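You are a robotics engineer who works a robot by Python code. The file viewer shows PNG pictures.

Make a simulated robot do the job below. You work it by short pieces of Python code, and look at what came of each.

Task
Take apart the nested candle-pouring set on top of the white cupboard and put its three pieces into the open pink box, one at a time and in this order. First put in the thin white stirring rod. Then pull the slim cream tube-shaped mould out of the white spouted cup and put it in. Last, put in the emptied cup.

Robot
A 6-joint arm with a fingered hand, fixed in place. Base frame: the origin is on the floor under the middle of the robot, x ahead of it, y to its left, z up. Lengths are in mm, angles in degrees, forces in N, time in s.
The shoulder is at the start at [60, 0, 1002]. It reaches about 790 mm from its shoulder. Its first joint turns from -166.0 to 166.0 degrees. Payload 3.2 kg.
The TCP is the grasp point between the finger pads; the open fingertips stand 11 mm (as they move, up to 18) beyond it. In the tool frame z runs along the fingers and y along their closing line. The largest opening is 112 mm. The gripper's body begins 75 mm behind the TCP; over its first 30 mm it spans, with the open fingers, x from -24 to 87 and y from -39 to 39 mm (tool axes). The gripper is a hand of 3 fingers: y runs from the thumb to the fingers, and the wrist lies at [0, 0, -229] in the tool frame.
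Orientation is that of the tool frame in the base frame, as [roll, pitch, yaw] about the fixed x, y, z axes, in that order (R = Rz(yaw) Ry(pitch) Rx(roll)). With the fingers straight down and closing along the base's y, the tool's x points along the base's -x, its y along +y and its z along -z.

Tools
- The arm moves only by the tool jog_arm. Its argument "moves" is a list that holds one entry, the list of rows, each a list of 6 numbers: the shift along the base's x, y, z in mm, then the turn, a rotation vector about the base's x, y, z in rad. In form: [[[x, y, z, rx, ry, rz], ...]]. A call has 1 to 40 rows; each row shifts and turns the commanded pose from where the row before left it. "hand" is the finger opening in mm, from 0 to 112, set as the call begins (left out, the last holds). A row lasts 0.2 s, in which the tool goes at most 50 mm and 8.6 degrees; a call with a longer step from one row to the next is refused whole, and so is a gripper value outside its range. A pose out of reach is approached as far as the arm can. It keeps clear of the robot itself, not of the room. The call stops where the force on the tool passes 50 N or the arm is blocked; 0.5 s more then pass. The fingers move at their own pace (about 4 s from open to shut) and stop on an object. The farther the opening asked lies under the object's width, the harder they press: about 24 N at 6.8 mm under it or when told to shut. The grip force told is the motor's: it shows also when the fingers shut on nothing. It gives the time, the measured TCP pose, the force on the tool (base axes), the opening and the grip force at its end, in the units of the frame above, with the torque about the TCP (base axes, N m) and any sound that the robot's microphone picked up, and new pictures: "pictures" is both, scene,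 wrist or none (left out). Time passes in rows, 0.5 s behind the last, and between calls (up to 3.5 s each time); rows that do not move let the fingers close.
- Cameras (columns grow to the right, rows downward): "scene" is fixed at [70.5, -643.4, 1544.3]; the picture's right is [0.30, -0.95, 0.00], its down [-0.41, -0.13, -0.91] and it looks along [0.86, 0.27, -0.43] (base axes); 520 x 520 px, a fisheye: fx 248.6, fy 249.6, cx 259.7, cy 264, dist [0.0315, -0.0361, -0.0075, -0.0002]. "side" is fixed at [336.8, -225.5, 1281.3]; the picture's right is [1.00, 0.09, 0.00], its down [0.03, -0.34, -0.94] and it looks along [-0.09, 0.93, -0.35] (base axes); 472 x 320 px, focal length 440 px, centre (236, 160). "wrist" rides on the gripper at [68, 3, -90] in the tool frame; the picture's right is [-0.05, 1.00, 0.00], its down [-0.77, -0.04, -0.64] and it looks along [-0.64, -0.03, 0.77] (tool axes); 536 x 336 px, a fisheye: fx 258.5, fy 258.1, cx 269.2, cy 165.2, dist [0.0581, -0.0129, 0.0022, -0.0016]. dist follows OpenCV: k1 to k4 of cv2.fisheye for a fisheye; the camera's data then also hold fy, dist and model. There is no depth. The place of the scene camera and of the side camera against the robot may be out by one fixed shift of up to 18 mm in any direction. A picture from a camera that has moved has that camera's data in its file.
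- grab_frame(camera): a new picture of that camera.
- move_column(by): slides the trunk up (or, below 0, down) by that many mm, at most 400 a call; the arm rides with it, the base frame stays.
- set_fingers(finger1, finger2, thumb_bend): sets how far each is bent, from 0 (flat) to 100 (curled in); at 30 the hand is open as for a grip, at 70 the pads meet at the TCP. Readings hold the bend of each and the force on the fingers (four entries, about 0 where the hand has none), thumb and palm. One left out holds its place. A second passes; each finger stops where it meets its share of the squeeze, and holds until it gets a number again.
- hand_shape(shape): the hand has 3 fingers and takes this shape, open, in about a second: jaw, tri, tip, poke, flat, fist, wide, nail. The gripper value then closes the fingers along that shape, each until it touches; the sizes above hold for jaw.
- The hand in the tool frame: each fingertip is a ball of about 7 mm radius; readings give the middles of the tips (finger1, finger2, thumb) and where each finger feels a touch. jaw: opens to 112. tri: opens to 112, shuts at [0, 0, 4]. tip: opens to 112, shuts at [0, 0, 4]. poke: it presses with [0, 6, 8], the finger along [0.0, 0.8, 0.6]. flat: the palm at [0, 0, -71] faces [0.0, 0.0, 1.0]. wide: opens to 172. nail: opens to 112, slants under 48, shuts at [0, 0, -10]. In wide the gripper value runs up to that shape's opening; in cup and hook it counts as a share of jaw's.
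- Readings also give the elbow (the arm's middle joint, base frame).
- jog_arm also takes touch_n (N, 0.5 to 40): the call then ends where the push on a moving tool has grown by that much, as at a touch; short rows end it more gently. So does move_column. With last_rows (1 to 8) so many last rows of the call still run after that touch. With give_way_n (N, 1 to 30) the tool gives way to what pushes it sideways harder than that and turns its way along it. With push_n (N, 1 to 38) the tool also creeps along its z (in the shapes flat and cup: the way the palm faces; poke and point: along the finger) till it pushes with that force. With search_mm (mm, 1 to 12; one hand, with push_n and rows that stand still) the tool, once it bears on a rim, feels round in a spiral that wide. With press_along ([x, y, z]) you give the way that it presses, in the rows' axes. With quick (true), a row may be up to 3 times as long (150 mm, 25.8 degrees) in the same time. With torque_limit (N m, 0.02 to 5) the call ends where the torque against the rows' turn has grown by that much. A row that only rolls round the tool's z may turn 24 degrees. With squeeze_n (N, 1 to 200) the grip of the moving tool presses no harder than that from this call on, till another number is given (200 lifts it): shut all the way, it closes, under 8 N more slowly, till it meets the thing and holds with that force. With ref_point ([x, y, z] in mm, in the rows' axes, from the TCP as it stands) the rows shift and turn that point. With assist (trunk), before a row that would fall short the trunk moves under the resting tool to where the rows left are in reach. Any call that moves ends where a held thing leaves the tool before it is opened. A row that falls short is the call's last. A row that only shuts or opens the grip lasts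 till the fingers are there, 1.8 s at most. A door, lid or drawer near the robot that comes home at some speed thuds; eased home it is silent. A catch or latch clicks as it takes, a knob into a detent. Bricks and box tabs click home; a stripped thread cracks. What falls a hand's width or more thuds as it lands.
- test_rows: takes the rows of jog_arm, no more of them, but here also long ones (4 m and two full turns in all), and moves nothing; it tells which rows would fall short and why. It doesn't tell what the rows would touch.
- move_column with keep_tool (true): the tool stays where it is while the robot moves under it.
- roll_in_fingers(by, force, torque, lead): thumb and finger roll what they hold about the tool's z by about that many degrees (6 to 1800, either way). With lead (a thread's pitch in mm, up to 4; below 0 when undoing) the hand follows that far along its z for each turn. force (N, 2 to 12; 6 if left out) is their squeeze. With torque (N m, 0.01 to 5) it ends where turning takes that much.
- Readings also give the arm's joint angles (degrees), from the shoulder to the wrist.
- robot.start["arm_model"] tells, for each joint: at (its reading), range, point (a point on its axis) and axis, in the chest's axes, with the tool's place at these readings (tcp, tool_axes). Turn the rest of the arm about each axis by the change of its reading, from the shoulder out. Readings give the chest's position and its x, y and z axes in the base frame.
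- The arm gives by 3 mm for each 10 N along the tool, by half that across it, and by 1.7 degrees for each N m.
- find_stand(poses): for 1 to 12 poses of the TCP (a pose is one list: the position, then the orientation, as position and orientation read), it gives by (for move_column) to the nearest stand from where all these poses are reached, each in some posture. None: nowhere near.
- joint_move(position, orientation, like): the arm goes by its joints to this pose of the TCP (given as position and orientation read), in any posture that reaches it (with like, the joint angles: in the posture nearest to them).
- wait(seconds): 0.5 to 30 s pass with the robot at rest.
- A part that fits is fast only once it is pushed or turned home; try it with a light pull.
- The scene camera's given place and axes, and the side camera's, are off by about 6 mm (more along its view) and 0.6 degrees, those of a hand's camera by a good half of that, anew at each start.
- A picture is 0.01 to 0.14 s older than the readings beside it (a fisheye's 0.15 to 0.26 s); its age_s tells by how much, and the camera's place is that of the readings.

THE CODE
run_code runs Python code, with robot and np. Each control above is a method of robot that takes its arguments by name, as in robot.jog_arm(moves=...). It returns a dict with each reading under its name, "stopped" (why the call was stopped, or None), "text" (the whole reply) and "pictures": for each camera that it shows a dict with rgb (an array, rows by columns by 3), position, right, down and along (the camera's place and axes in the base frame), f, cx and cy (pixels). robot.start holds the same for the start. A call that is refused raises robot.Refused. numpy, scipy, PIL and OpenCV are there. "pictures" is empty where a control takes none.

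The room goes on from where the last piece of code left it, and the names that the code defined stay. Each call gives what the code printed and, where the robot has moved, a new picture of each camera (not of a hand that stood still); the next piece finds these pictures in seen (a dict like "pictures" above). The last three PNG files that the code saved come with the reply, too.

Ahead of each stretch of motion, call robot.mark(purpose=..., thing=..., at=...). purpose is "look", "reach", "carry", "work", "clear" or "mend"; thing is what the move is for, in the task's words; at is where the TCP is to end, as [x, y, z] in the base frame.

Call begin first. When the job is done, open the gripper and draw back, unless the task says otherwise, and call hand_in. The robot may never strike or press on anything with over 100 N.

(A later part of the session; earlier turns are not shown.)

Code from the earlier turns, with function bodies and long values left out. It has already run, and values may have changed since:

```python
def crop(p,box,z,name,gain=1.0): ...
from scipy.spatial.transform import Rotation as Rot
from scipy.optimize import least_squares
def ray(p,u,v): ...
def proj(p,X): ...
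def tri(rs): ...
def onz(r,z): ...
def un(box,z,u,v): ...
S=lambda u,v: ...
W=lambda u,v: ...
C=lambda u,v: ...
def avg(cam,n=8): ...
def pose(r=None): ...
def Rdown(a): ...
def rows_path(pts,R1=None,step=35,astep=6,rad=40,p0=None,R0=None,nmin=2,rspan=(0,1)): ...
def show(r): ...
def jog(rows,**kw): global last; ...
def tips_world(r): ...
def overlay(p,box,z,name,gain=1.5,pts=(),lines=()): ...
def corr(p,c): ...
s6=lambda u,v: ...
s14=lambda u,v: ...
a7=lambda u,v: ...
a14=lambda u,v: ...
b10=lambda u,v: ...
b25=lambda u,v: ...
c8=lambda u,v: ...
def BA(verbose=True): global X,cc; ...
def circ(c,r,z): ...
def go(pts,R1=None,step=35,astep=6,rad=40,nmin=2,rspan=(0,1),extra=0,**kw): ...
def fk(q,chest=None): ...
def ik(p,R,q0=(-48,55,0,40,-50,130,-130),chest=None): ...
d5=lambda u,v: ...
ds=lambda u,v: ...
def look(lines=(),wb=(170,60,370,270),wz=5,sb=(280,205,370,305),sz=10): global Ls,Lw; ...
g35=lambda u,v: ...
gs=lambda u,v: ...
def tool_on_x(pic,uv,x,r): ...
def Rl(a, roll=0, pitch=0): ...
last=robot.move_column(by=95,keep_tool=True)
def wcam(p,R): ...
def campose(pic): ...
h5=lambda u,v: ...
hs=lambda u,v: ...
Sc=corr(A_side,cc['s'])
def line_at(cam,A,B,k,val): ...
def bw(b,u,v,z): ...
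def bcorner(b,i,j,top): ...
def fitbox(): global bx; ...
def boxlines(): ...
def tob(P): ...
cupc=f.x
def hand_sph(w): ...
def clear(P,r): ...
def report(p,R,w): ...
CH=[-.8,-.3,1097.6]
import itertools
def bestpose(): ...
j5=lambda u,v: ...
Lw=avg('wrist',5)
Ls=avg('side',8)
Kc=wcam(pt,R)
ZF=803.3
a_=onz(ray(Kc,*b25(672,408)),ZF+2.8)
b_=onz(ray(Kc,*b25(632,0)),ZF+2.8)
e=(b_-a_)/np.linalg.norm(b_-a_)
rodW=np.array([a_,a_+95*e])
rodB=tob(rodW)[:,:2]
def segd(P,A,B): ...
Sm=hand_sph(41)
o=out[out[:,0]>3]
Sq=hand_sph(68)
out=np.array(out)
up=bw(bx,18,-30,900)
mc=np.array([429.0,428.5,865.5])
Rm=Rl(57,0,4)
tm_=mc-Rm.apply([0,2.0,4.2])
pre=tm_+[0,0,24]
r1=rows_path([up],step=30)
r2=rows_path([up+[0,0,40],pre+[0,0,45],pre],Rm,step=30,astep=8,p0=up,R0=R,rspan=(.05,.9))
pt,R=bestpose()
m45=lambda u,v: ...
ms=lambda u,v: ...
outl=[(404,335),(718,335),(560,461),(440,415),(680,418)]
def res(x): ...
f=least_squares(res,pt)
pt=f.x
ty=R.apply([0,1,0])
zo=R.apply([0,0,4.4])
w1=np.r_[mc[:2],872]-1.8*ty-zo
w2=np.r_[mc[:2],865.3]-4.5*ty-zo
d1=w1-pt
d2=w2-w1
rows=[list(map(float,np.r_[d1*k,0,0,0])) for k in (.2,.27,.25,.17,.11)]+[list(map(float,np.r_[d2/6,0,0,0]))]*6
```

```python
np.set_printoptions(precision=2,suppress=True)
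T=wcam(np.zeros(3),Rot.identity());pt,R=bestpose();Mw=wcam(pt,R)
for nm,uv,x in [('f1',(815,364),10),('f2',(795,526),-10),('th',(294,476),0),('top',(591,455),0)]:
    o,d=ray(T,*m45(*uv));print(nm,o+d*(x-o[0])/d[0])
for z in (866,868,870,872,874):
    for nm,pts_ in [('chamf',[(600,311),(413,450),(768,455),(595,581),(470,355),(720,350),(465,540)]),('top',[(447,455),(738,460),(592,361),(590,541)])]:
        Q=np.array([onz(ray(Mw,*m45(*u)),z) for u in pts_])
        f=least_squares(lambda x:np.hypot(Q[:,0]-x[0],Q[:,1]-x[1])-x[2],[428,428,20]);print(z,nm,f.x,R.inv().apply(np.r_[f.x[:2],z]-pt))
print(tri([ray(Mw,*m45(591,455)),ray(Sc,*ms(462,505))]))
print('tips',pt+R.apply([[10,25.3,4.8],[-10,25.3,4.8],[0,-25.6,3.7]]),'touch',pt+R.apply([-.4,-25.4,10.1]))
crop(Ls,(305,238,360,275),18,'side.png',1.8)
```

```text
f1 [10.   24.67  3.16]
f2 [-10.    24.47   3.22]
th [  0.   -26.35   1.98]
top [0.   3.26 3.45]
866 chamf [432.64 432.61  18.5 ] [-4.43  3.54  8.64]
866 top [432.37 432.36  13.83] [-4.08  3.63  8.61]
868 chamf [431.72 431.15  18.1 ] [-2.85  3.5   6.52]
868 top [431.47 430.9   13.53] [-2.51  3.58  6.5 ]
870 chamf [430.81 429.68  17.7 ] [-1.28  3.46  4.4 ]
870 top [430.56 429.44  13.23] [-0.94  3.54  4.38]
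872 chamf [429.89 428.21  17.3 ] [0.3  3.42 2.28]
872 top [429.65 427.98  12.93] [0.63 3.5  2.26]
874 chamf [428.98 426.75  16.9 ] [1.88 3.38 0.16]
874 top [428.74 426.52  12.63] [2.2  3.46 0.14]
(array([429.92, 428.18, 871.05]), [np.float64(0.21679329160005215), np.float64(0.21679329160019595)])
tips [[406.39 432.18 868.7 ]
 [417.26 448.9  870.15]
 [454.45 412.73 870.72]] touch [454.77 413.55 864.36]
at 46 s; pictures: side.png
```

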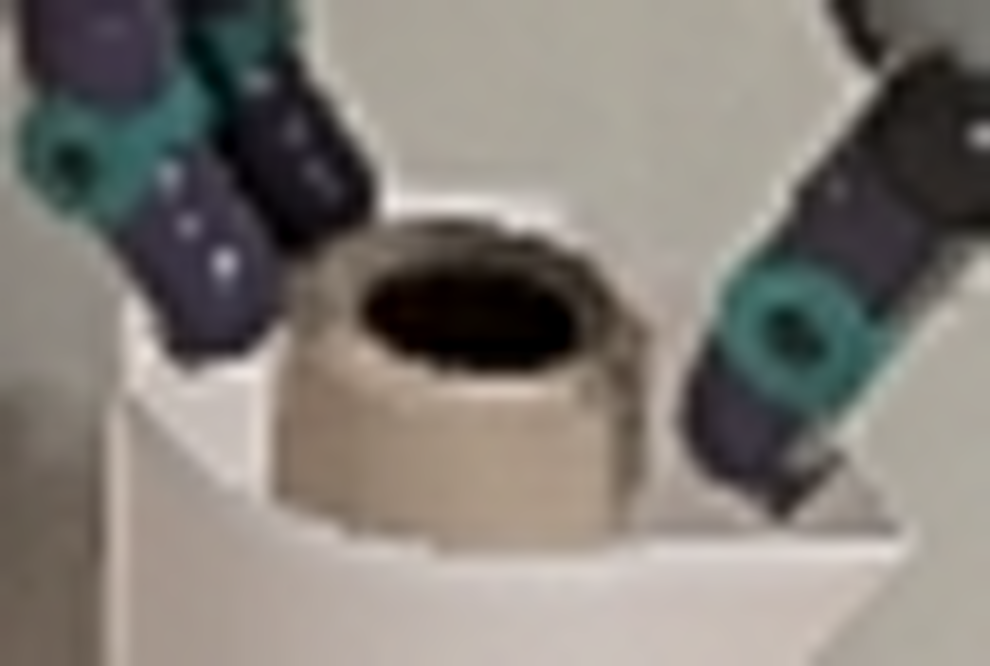

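```python
robot.mark(purpose='reach',thing='slim cream tube-shaped mould',at=[float(a) for a in pt])
jog([[0.]*6]*4,hand=27,squeeze_n=7)
look([circ(mc,17.7,871),circ(cupc,32,865)],wb=(150,50,400,250),wz=4.5,sb=(285,205,375,305))
```

```text
stopped None
t 47.8
position [432.9, 426.5, 875.2]
orientation [-179.8, 4.1, -123.0]
wrist_force [2.2, 0.5, 1.6]
ft_torque [0.0, 0.01, 0.02]
gripper_width 29.6
grasp_force 6.9
bend [60.0, 61.0, 59.0]
finger forces [2.4, 2.5, 0.0, 0.1, 5.8, 0.1]
fingertips [[10.2, 20.1, 3.5], [-9.9, 20.0, 3.6], [-0.7, -22.6, 2.8]]
joint angles [-48.7, 72.3, 0.0, 36.8, -21.9, 79.0, -120.9]
+ mean force [0.49, -0.53, 1.17]
+ touch [[6.6, 15.6, 4.3], [-7.9, 16.3, 4.2], [1.0, -17.4, 6.4]]
+ joints allow a turn about the tool's z of [290.0, -50.0]
at 48 s; pictures: scene, wrist, side, wrist.png, side.png
```

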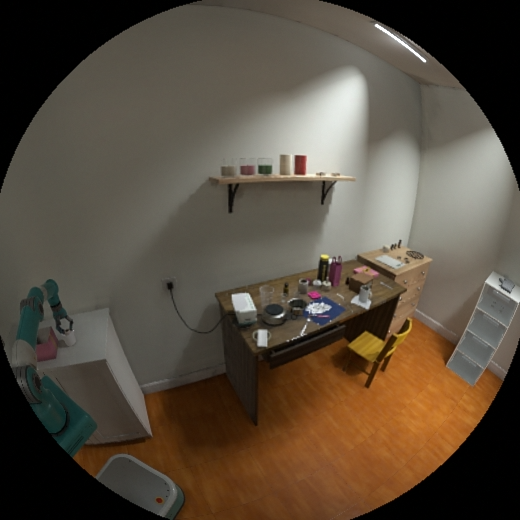

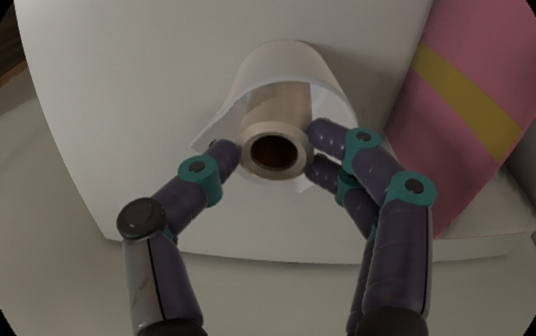

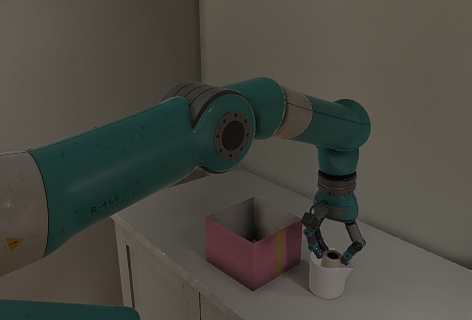

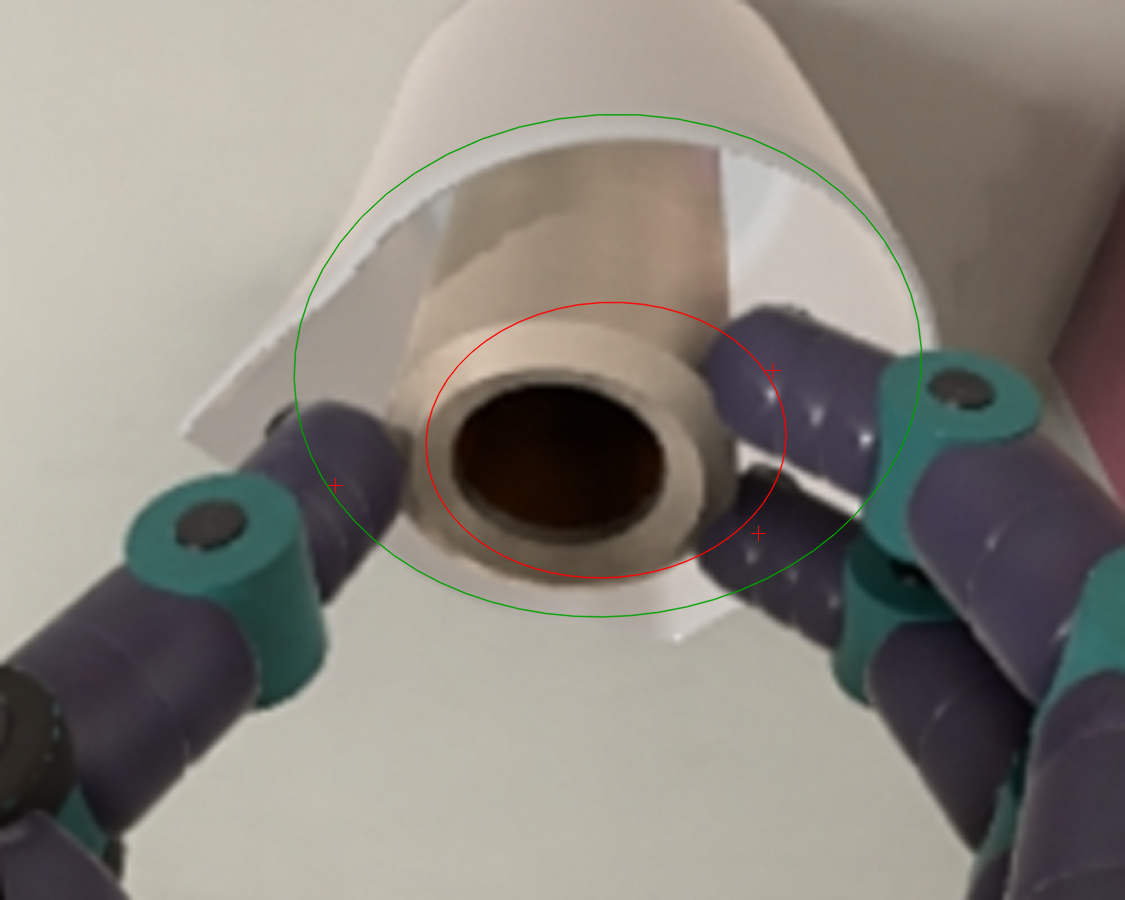

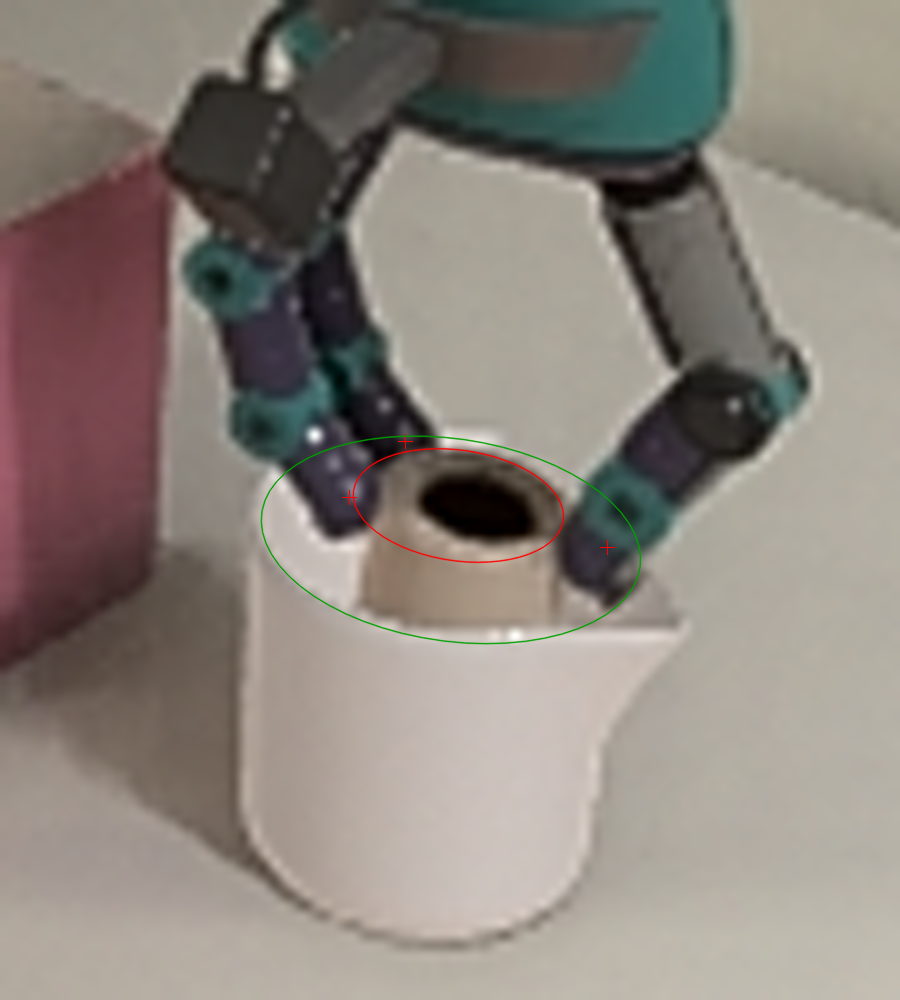

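```python
W0=Lw
robot.mark(purpose='work',thing='slim cream tube-shaped mould',at=[432,427,895])
go([pose()[0]+[-1,0.5,20]],step=6)
look([circ(cupc,32,865)],wb=(150,50,400,250),wz=4.5,sb=(285,205,375,305))
```

```text
6 every row is in reach
stopped stopped in row 5: the held thing left the tool; the commanded pose is now the measured one
t 48.8
position [431.9, 426.2, 889.1]
orientation [-180.0, 4.1, -123.0]
wrist_force [-0.1, -0.5, -0.4]
ft_torque [0.0, 0.04, 0.01]
gripper_width 25.8
grasp_force 0.0
bend [61.0, 61.0, 61.0]
finger forces [0.0, 0.1, 0.1, 0.0, 0.0, 0.0]
fingertips [[10.4, 19.1, 3.5], [-10.2, 18.9, 4.0], [0.3, -19.8, 3.2]]
joint angles [-48.7, 70.6, 0.0, 37.1, -22.5, 80.7, -121.5]
+ joints allow a turn about the tool's z of [290.0, -50.0]
+ stopped in row 5 the held thing left the tool; the commanded pose is now the measured one
at 49 s; pictures: scene, wrist, side, wrist.png, side.png
```

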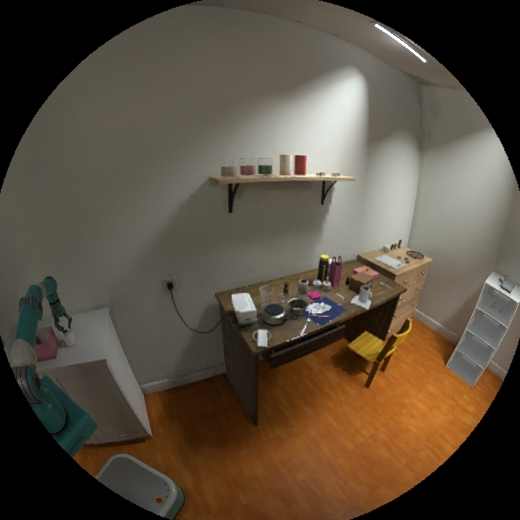

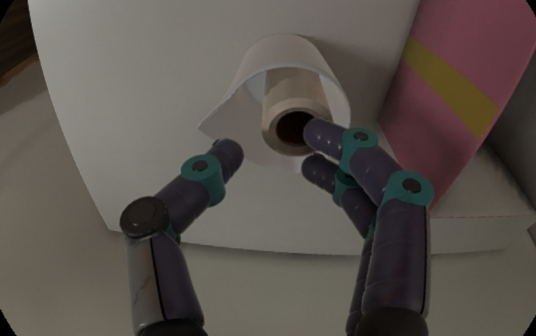

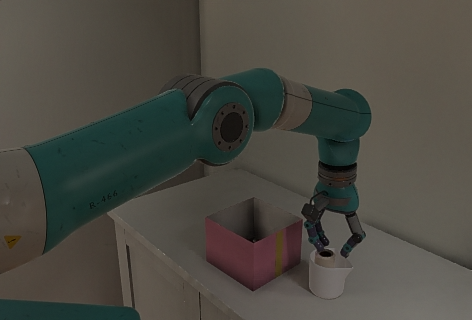

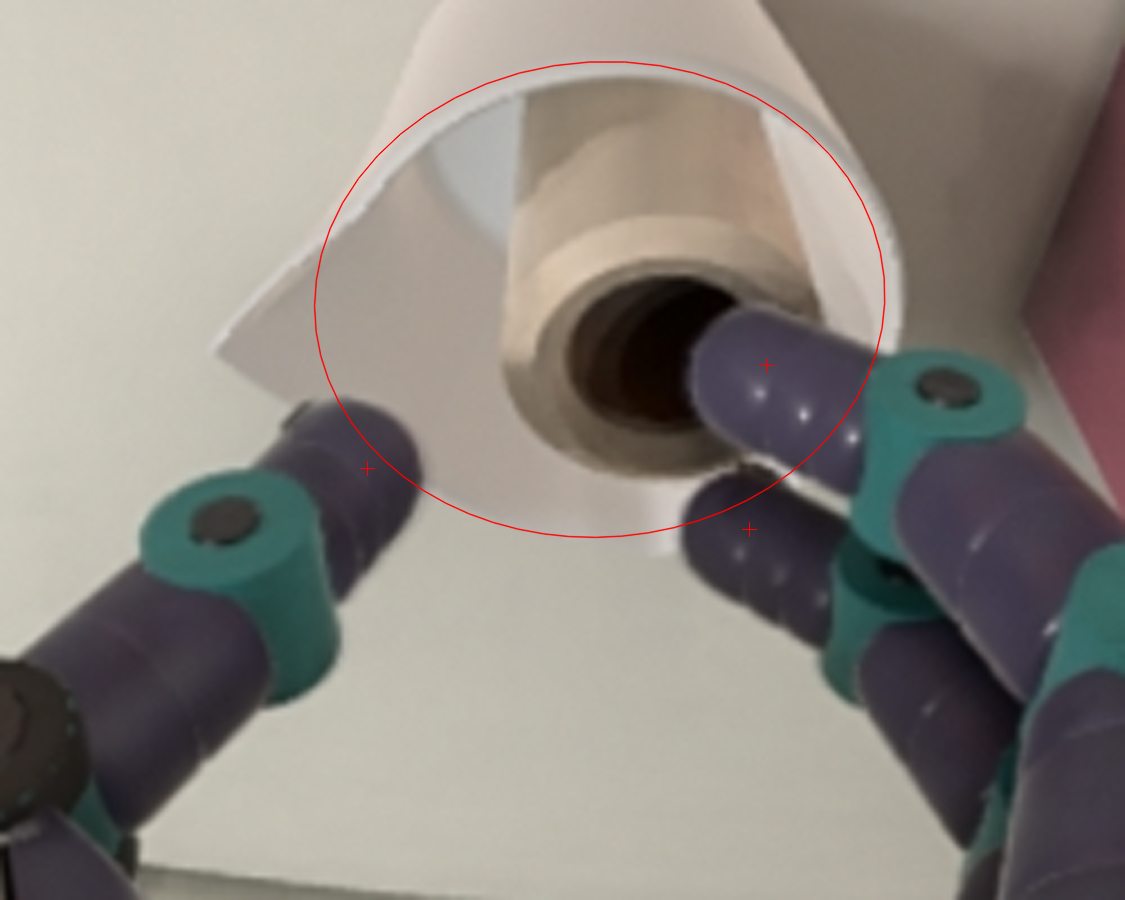

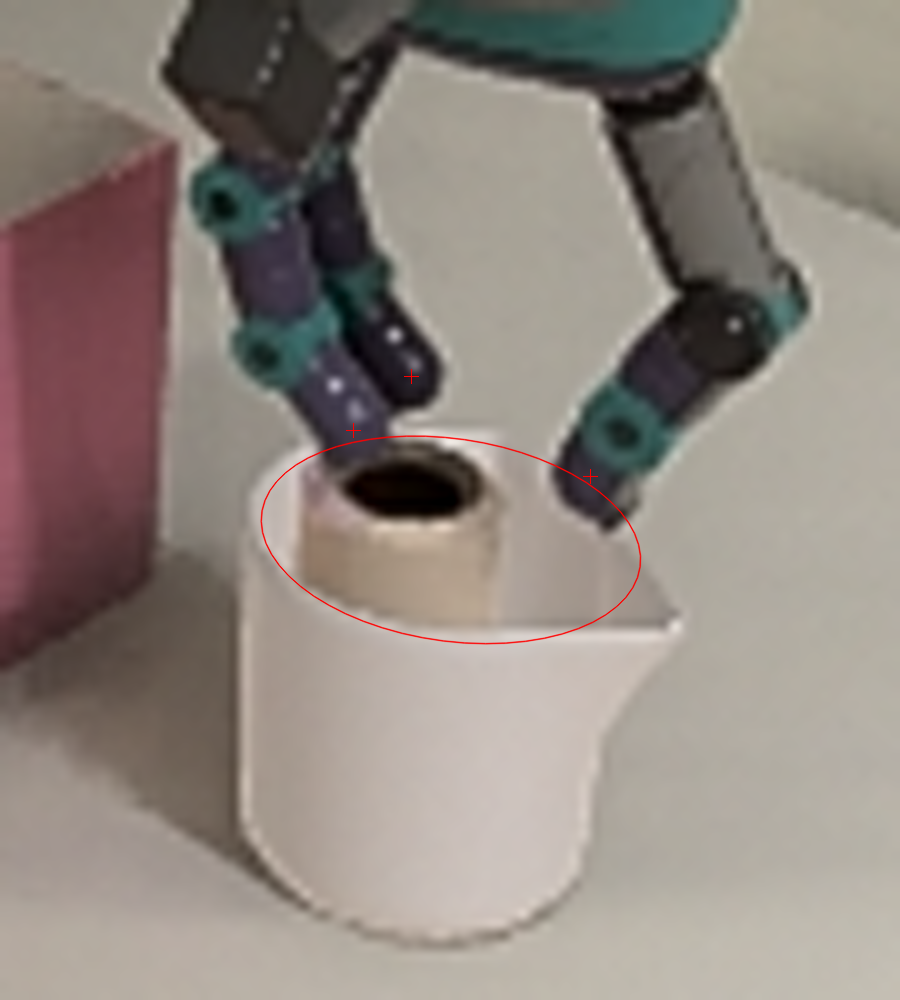

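```python
pt,R=bestpose()
def res(x): return np.r_[(x-pt)/.8,(proj(Sc,x+R.apply([-10,19.3,3.8]))[0]-ms(404,373))/.5,(proj(Sc,x+R.apply([0,-20.3,3]))[0]-ms(596,475))/.7]
pt=least_squares(res,pt).x;print(pt,pose()[0]);Mw=wcam(pt,R)
def fitc(cam,uvs,z,r0=None):
    Q=np.array([onz(ray(cam,*u),z) for u in uvs])
    f=least_squares(lambda x:np.r_[np.hypot(Q[:,0]-x[0],Q[:,1]-x[1])-x[2],0 if r0 is None else 2*(x[2]-r0)],np.r_[Q[:,:2].mean(0),20]);return f.x
m2=fitc(Mw,[m45(*u) for u in [(500,360),(660,478),(540,440),(680,216),(560,250),(800,280)]],869.5);print('mould',m2,tri([ray(Mw,*m45(662,348)),ray(Sc,*ms(408,488))]))
c2=fitc(Mw,[m45(*u) for u in [(620,64),(495,92),(392,158),(768,100),(872,210),(903,320),(560,535),(450,500)]],864.5);print('cup',c2)
d=m2[:2]-c2[:2];print(np.linalg.norm(d),np.degrees(np.arctan2(d[1],d[0])))
for a,ro,pi in [(50,7,2),(45,7,2),(50,7,2.5)]:
    print(a,ik(np.r_[m2[:2],872],Rl(a,ro,pi),chest=CH))
q=dict(Mw);q['rgb']=Lw['rgb']
overlay(q,(150,30,400,230),4.5,'wrist.png',1.6,lines=[circ(m2,m2[2],869.5),circ(c2,c2[2],864.5),circ(m2,m2[2],803)])
```

```text
[431.8  426.09 889.09] [431.9 426.2 889.1]
mould [422.45 432.66  17.61] (array([420.54, 429.33, 873.04]), [np.float64(0.03570552538103405), np.float64(0.03570552538103629)])
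cup [426.42 430.39  32.29]
4.576676374091023 150.23935131060696
50 (array([ -47.14,   77.61,    0.  ,   26.14,  -18.81,   88.97, -120.98]), 0.0)
45 (array([ -47.21,   75.72,    0.  ,   30.17,  -17.52,   85.45, -114.82]), 0.0)
50 (array([ -47.13,   76.05,    0.  ,   29.49,  -17.56,   86.06, -120.17]), 0.0)
at 49 s; pictures: wrist.png
```

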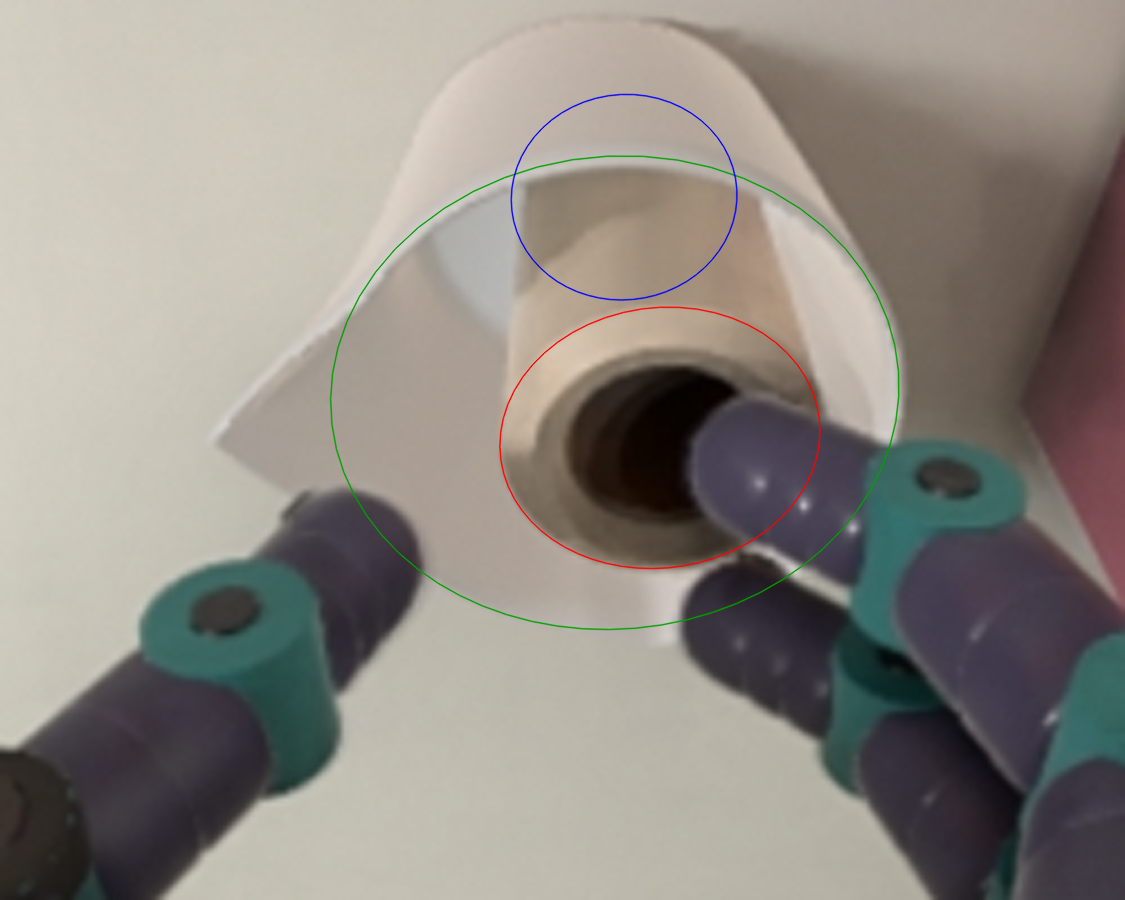

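```python
Rm=Rl(55,3,3);ty=Rm.apply([0,1,0]);gc=np.r_[c2[:2]+3.4*ty[:2],868.0]
w2=gc-Rm.apply([0,-.5,3.8]);w1=w2+[0,0,7];print(gc,w2,ik(w2,Rm,chest=CH))
robot.mark(purpose='mend',thing='slim cream tube-shaped mould',at=[float(a) for a in w2])
rows=rows_path([w1+[0,0,8],w1],Rm,step=6,rad=5,p0=pt,R0=R)+[[0,0,-1.,0,0,0]]*7
t=robot.test_rows(moves=[rows])['text'];print(t)
if 'every row' in t:
    jog(rows,hand=31,touch_n=3)
    look([circ(m2,17.6,869.5),circ(c2,32.3,864.5)],wb=(150,50,400,250),wz=4.5,sb=(285,205,375,305));print(bestpose()[0])
```

```text
[423.63 432.33 868.  ] [423.27 432.34 871.82] (array([ -48.58,   75.12,    0.  ,   31.22,  -20.84,   84.27, -121.9 ]), 0.0)
every row is in reach
fingertips at the last pose, as now bent (base frame): [[402.0, 436.0, 869.0], [413.0, 452.0, 870.0], [441.0, 421.0, 867.0]]
stopped stopped in row 10: the force on the tool changed by as much as was asked; the commanded pose now lies on the row's line, as far along as the tool got
t 51.6
position [423.3, 431.8, 876.2]
orientation [177.1, 3.2, -125.1]
wrist_force [-0.3, 0.2, 1.8]
ft_torque [0.02, 0.06, 0.0]
gripper_width 29.8
grasp_force 0.1
bend [58.0, 59.0, 59.0]
finger forces [1.7, 0.0, 0.1, 0.0, 0.2, 0.0]
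fingertips [[9.6, 22.5, 5.4], [-9.3, 22.0, 4.1], [0.1, -23.6, 3.5]]
joint angles [-48.6, 73.7, 0.0, 33.3, -20.5, 83.1, -121.4]
+ touch [[11.9, 21.9, 11.2], None, None]
+ joints allow a turn about the tool's z of [290.0, -50.0]
+ stopped in row 10 the force on the tool changed by as much as was asked; the commanded pose now lies on the row's line, as far along as the tool got
[423.4  431.35 875.77]
at 52 s; pictures: scene, wrist, side, wrist.png, side.png
```

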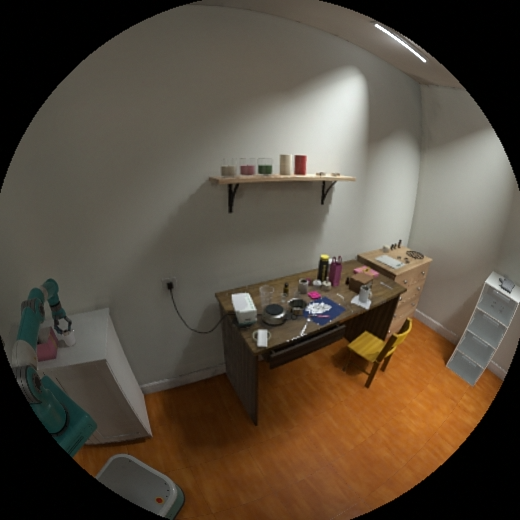

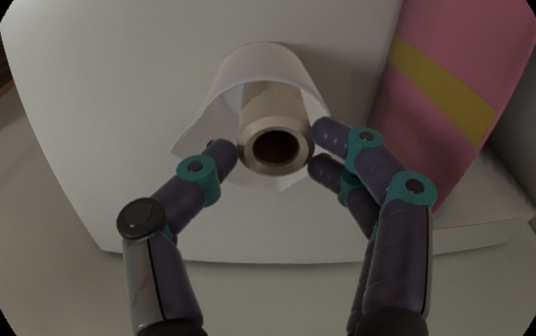

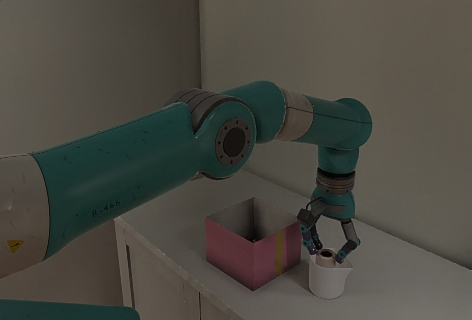

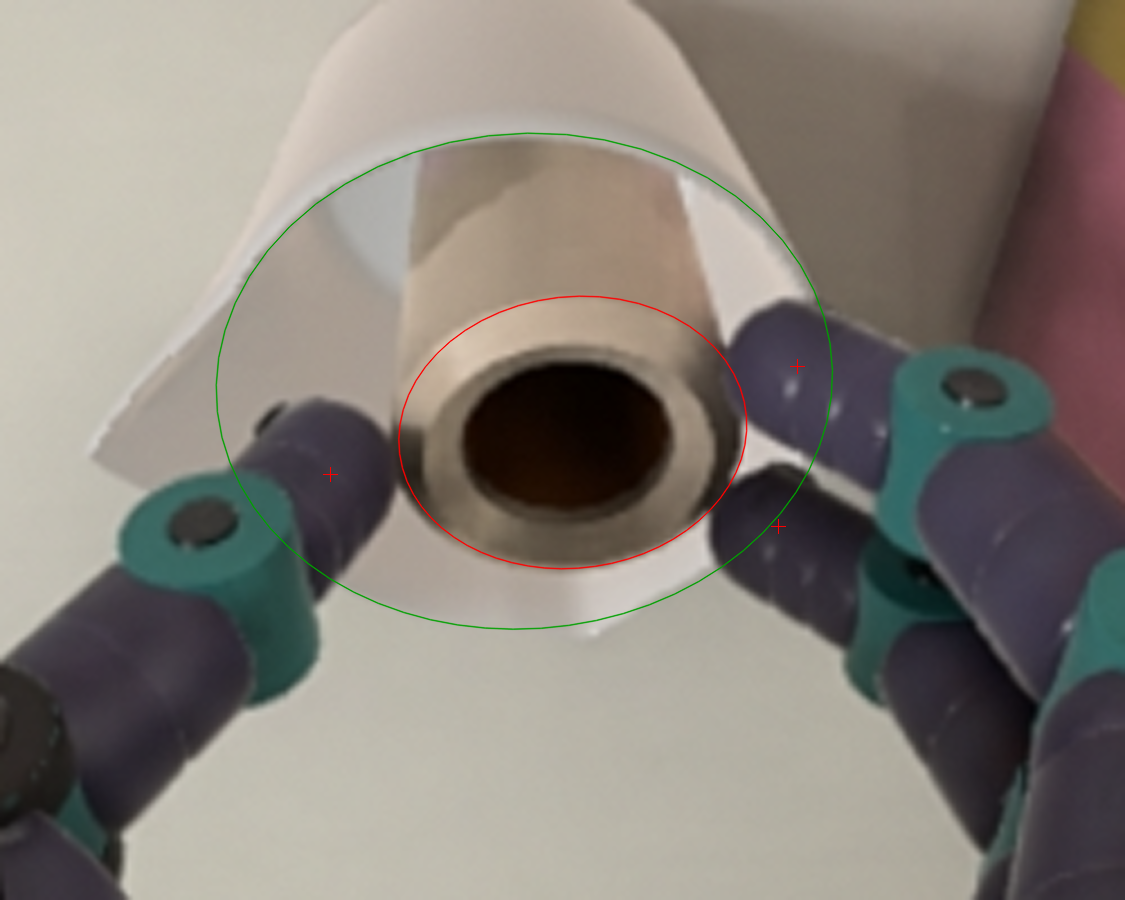

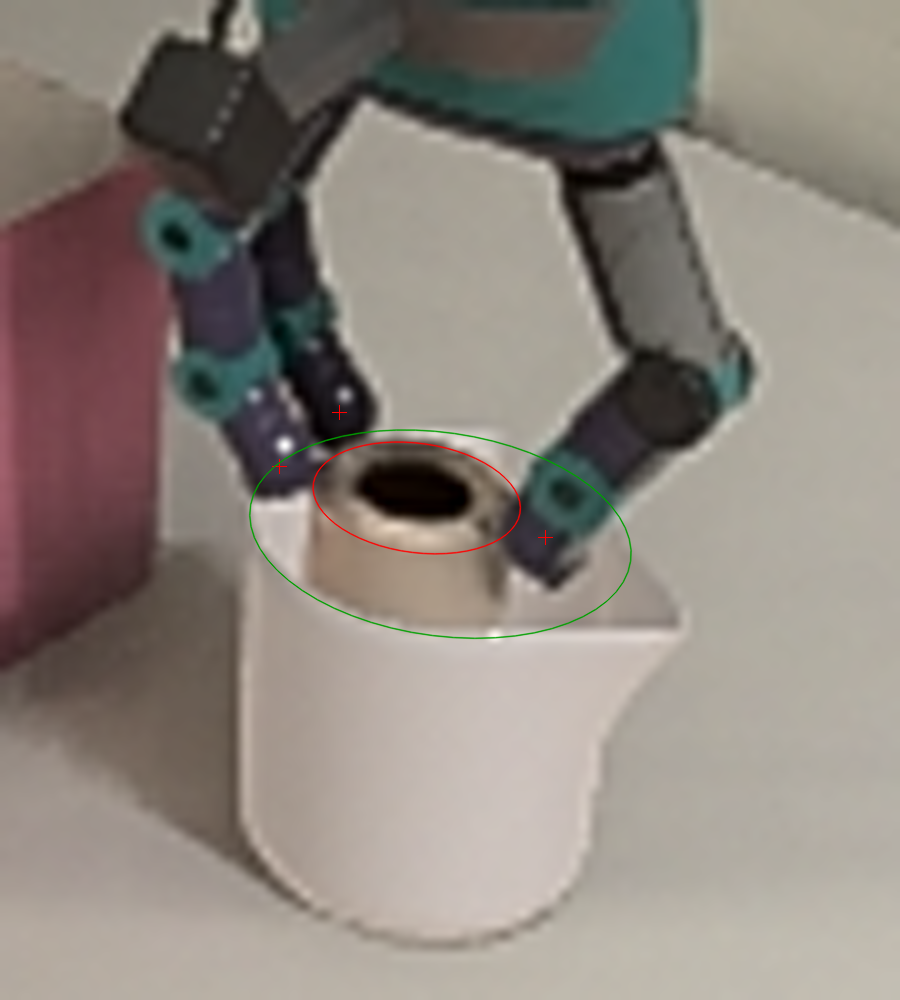

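```python
pt,R=bestpose();Mw=wcam(pt,R)
c3=fitc(Mw,[m45(*u) for u in [(545,116),(420,137),(320,182),(250,245),(685,150),(770,228),(812,295),(500,618),(380,605)]],864.7);print('cup',c3,R.inv().apply(np.r_[c3[:2],864.7]-pt))
tc=pt+R.apply([11.9,21.9,11.2]);print('touch',tc,np.linalg.norm(tc[:2]-c3[:2]))
m3=fitc(Mw,[m45(*u) for u in [(392,440),(742,430),(565,568),(575,296),(450,335),(690,332),(450,535)]],869.5);print('mould',m3,R.inv().apply(np.r_[m3[:2],869.5]-pt))
ty=R.apply([0,1,0]);ty[2]=0;tx=R.apply([1,0,0]);tx[2]=0
ct=R.inv().apply(np.r_[c3[:2],864.7]-pt);mt=R.inv().apply(np.r_[m3[:2],869.5]-pt)
sh=(11.5+ct[1])*ty+0.5*(ct[0]+mt[0])*.6*tx;print(sh)
robot.mark(purpose='mend',thing='slim cream tube-shaped mould',at=[float(a) for a in pt+sh+[0,0,-2.5]])
rows=[list(map(float,np.r_[sh*k+[0,0,z],0,0,0])) for k,z in [(.05,1.3),(.25,0),(.3,0),(.3,-.4),(.1,-1.3),(0,-1.4)]]
if np.linalg.norm(sh)<11:
    jog(rows,hand=36,touch_n=4)
    look([circ(c3,32.3,864.7)],wb=(150,50,400,250),wz=4.5,sb=(285,205,375,305));print(bestpose()[0])
```

```text
cup [426.38 429.29  32.38] [ 0.6  -4.18 10.86]
touch [398.54 434.98 865.02] 28.41766085641573
mould [422.89 433.02  17.64] [-0.72  1.05  6.38]
[-5.98  4.21  0.  ]
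stopped None
t 53.2
position [417.8, 436.5, 873.6]
orientation [177.2, 3.2, -125.2]
wrist_force [-0.6, 0.3, -0.3]
ft_torque [-0.01, 0.0, 0.01]
gripper_width 35.9
grasp_force 0.0
bend [57.0, 57.0, 57.0]
finger forces [0.1, 0.0, 0.1, 0.1, 0.2, 0.0]
fingertips [[9.2, 24.9, 4.4], [-9.8, 24.7, 4.5], [0.1, -26.3, 3.6]]
joint angles [-49.4, 73.5, 0.0, 34.3, -20.2, 82.0, -120.2]
+ joints allow a turn about the tool's z of [290.0, -50.0]
[417.53 436.28 873.13]
at 53 s; pictures: scene, wrist, side, wrist.png, side.png
```

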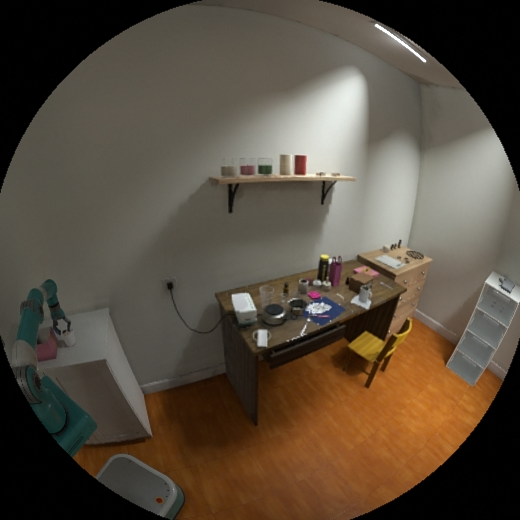

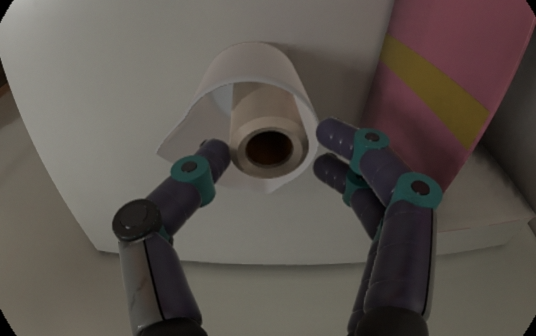

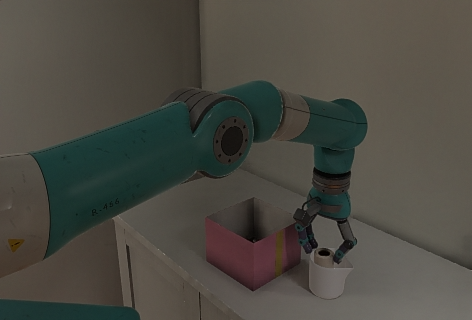

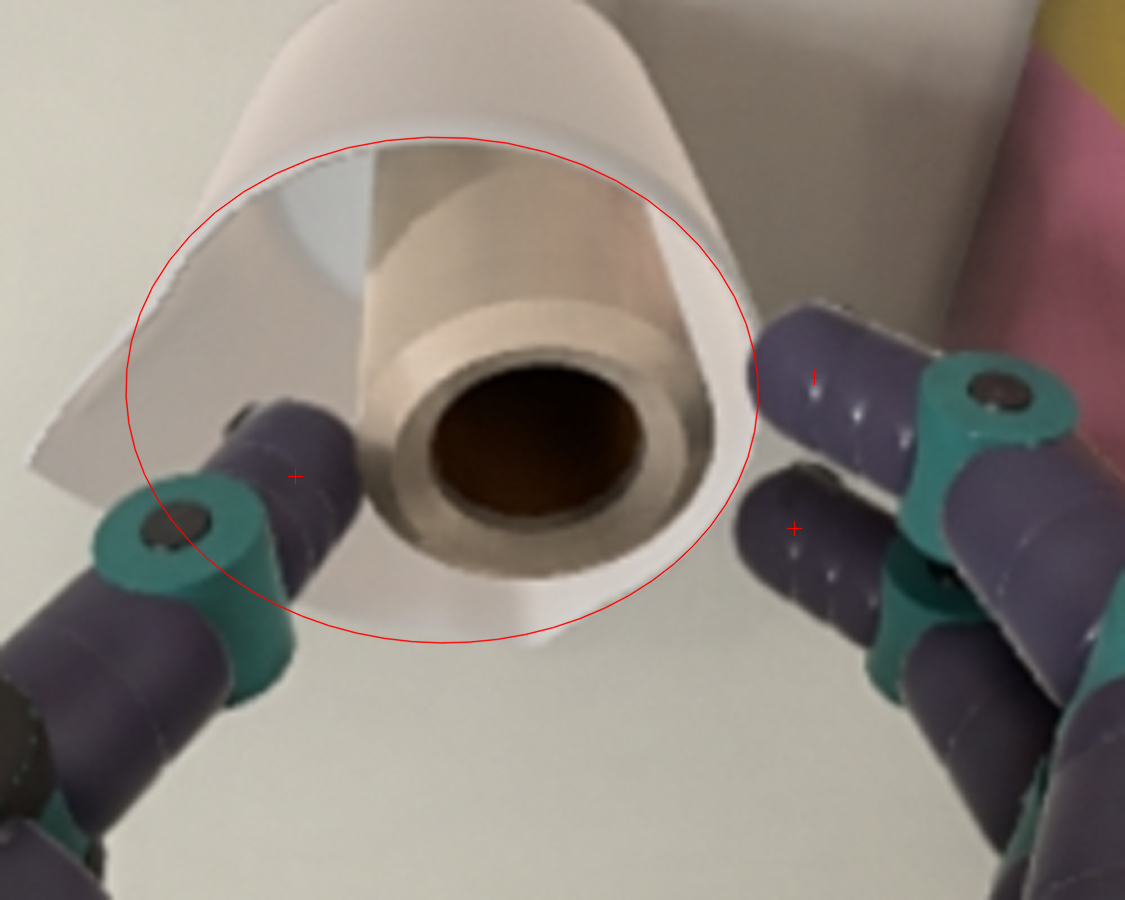

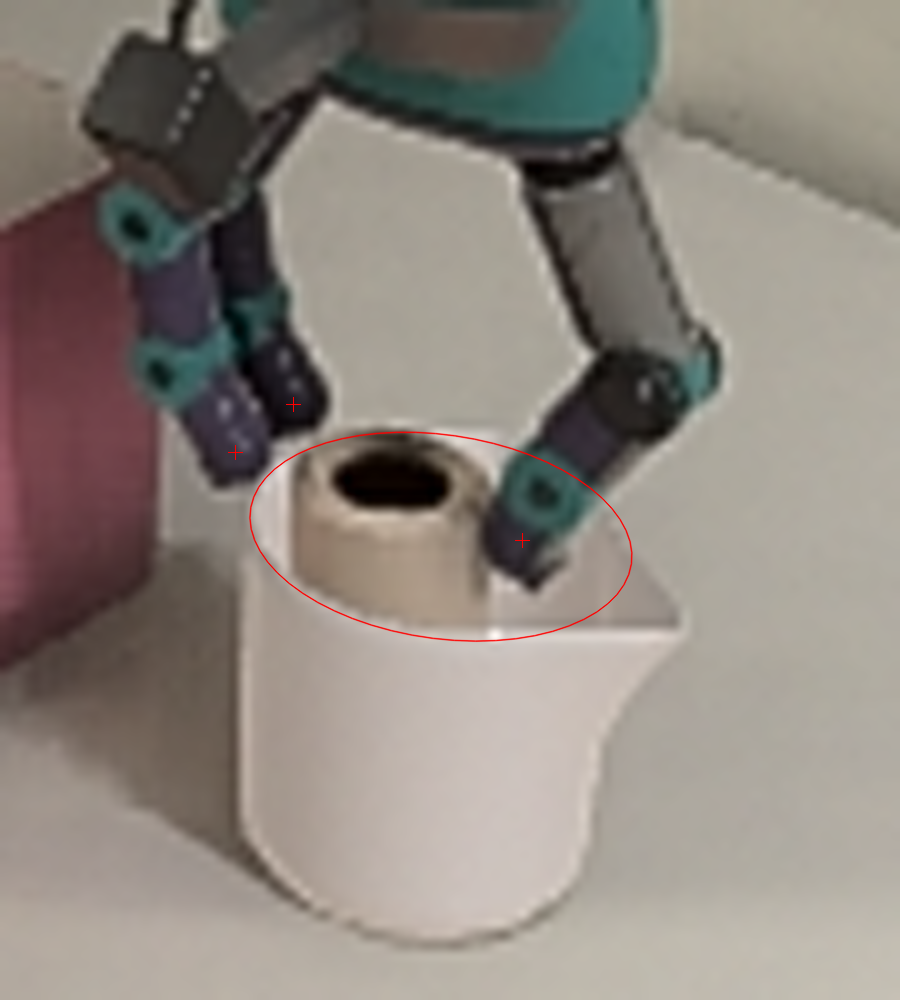

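```python
pt,R=bestpose();tx=R.apply([1,0,0])
robot.mark(purpose='reach',thing='slim cream tube-shaped mould',at=[float(a) for a in pt+[0,0,-.8]])
jog([[float(tx[0]),float(tx[1]),-.8,0,0,0]]+[[0.]*6]*4,hand=26,squeeze_n=6)
look([],wb=(150,50,400,250),wz=4.5,sb=(285,205,375,305));pt,R=bestpose();print(pt,[pt+R.apply(t) for t in last.get('touch',[]) if t])
```

```text
stopped None
t 54.2
position [417.0, 436.5, 874.0]
orientation [177.2, 3.2, -125.2]
wrist_force [0.3, 0.8, 1.0]
ft_torque [0.04, 0.02, -0.02]
gripper_width 29.8
grasp_force 5.5
bend [59.0, 60.0, 60.0]
finger forces [3.3, 3.0, 0.0, 0.0, 5.3, 0.0]
fingertips [[10.8, 22.4, 4.1], [-9.5, 20.4, 4.1], [0.6, -21.4, 3.3]]
joint angles [-49.3, 73.4, 0.0, 34.7, -20.0, 81.7, -120.2]
+ mean force [-0.29, 0.31, 1.52]
+ touch [[7.6, 19.5, 6.8], [-6.4, 18.3, 8.5], [0.0, -16.6, 4.1]]
+ joints allow a turn about the tool's z of [290.0, -50.0]
[417.18 435.52 873.48] [array([396.79, 440.99, 867.26]), array([405.8 , 451.86, 866.29]), array([430.73, 426.32, 868.55])]
at 54 s; pictures: scene, wrist, side, wrist.png, side.png
```

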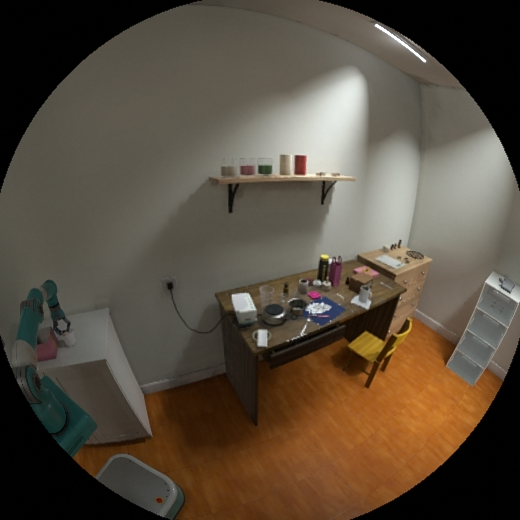

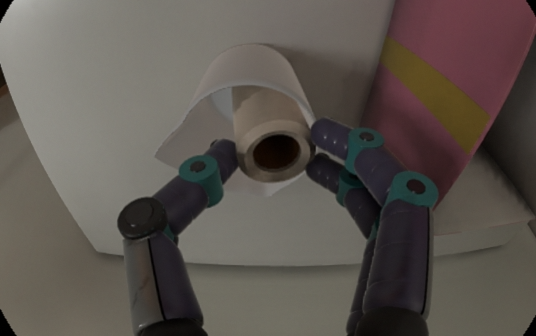

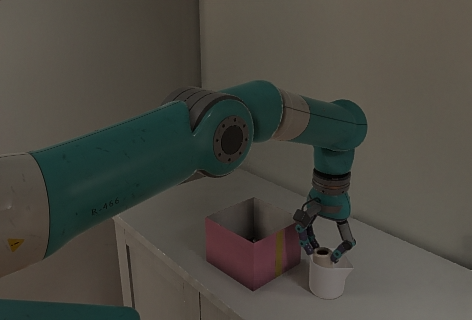

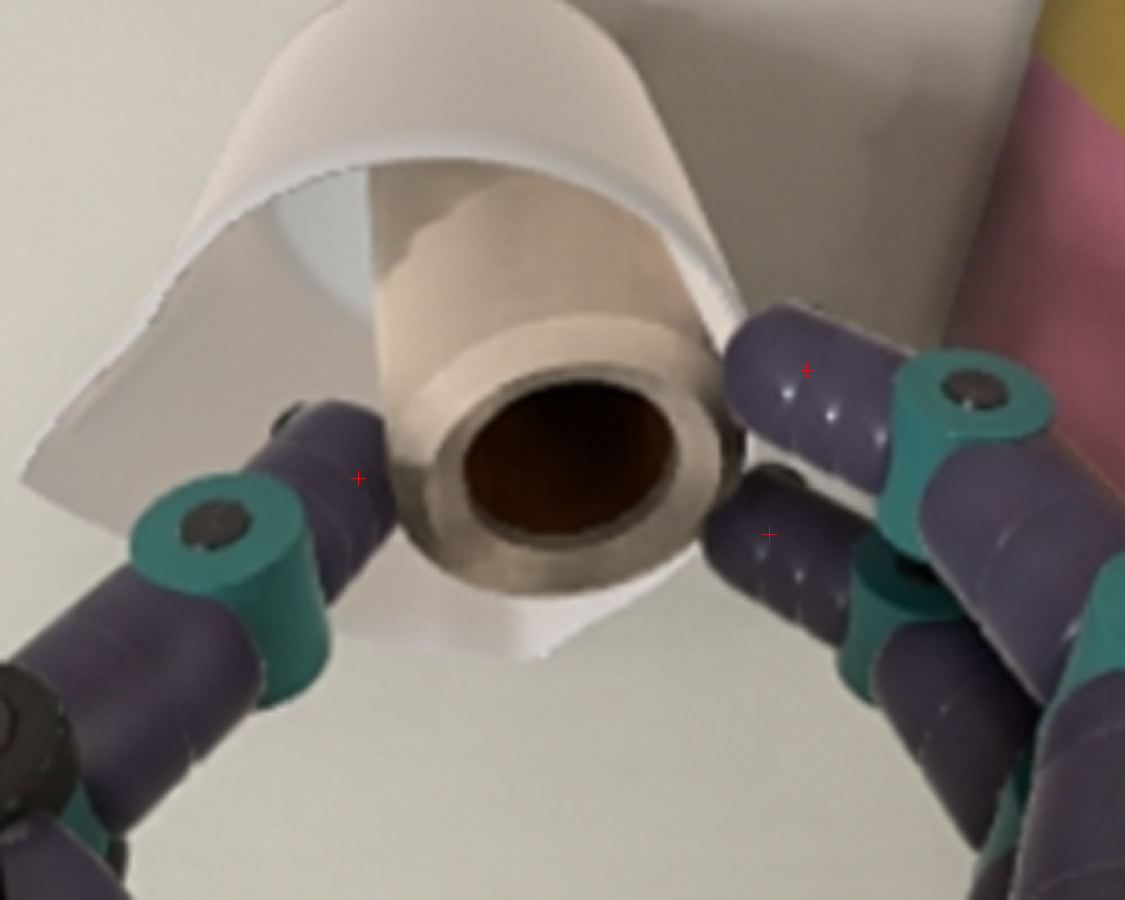

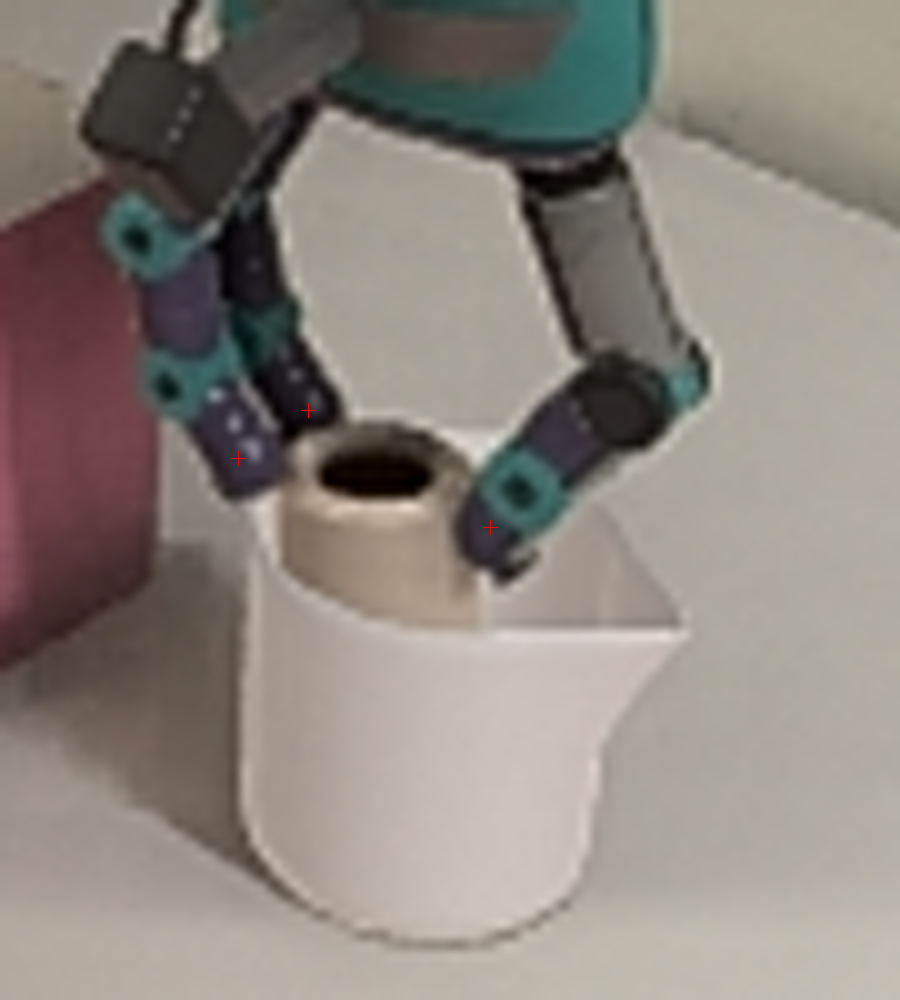

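```python
robot.mark(purpose='work',thing='slim cream tube-shaped mould',at=[417,436,885])
jog([[0,0,z,0,0,0] for z in (1,1.5,2,2.5,2.5,1.5)]+[[0.]*6]*2)
look([],wb=(150,50,400,250),wz=4.5,sb=(285,205,375,305));pt,R=bestpose();print(pt)
```

```text
stopped None
t 55.9
position [419.0, 435.8, 884.2]
orientation [177.2, 3.2, -125.2]
wrist_force [-0.2, 0.1, -1.1]
ft_torque [0.02, -0.01, -0.02]
gripper_width 29.3
grasp_force 6.3
bend [59.0, 60.0, 60.0]
finger forces [2.8, 2.4, 0.1, 0.0, 5.0, 0.0]
fingertips [[10.8, 22.4, 4.1], [-9.5, 20.4, 4.1], [0.6, -21.4, 3.3]]
joint angles [-49.4, 72.5, 0.0, 34.1, -20.8, 83.6, -120.8]
+ mean force [0.08, -0.16, -0.44]
+ touch [[6.5, 18.3, 5.4], [-7.3, 17.0, 6.5], [0.7, -16.1, 3.9]]
+ joints allow a turn about the tool's z of [290.0, -50.0]
[418.78 435.73 884.33]
at 56 s; pictures: scene, wrist, side, wrist.png, side.png
```

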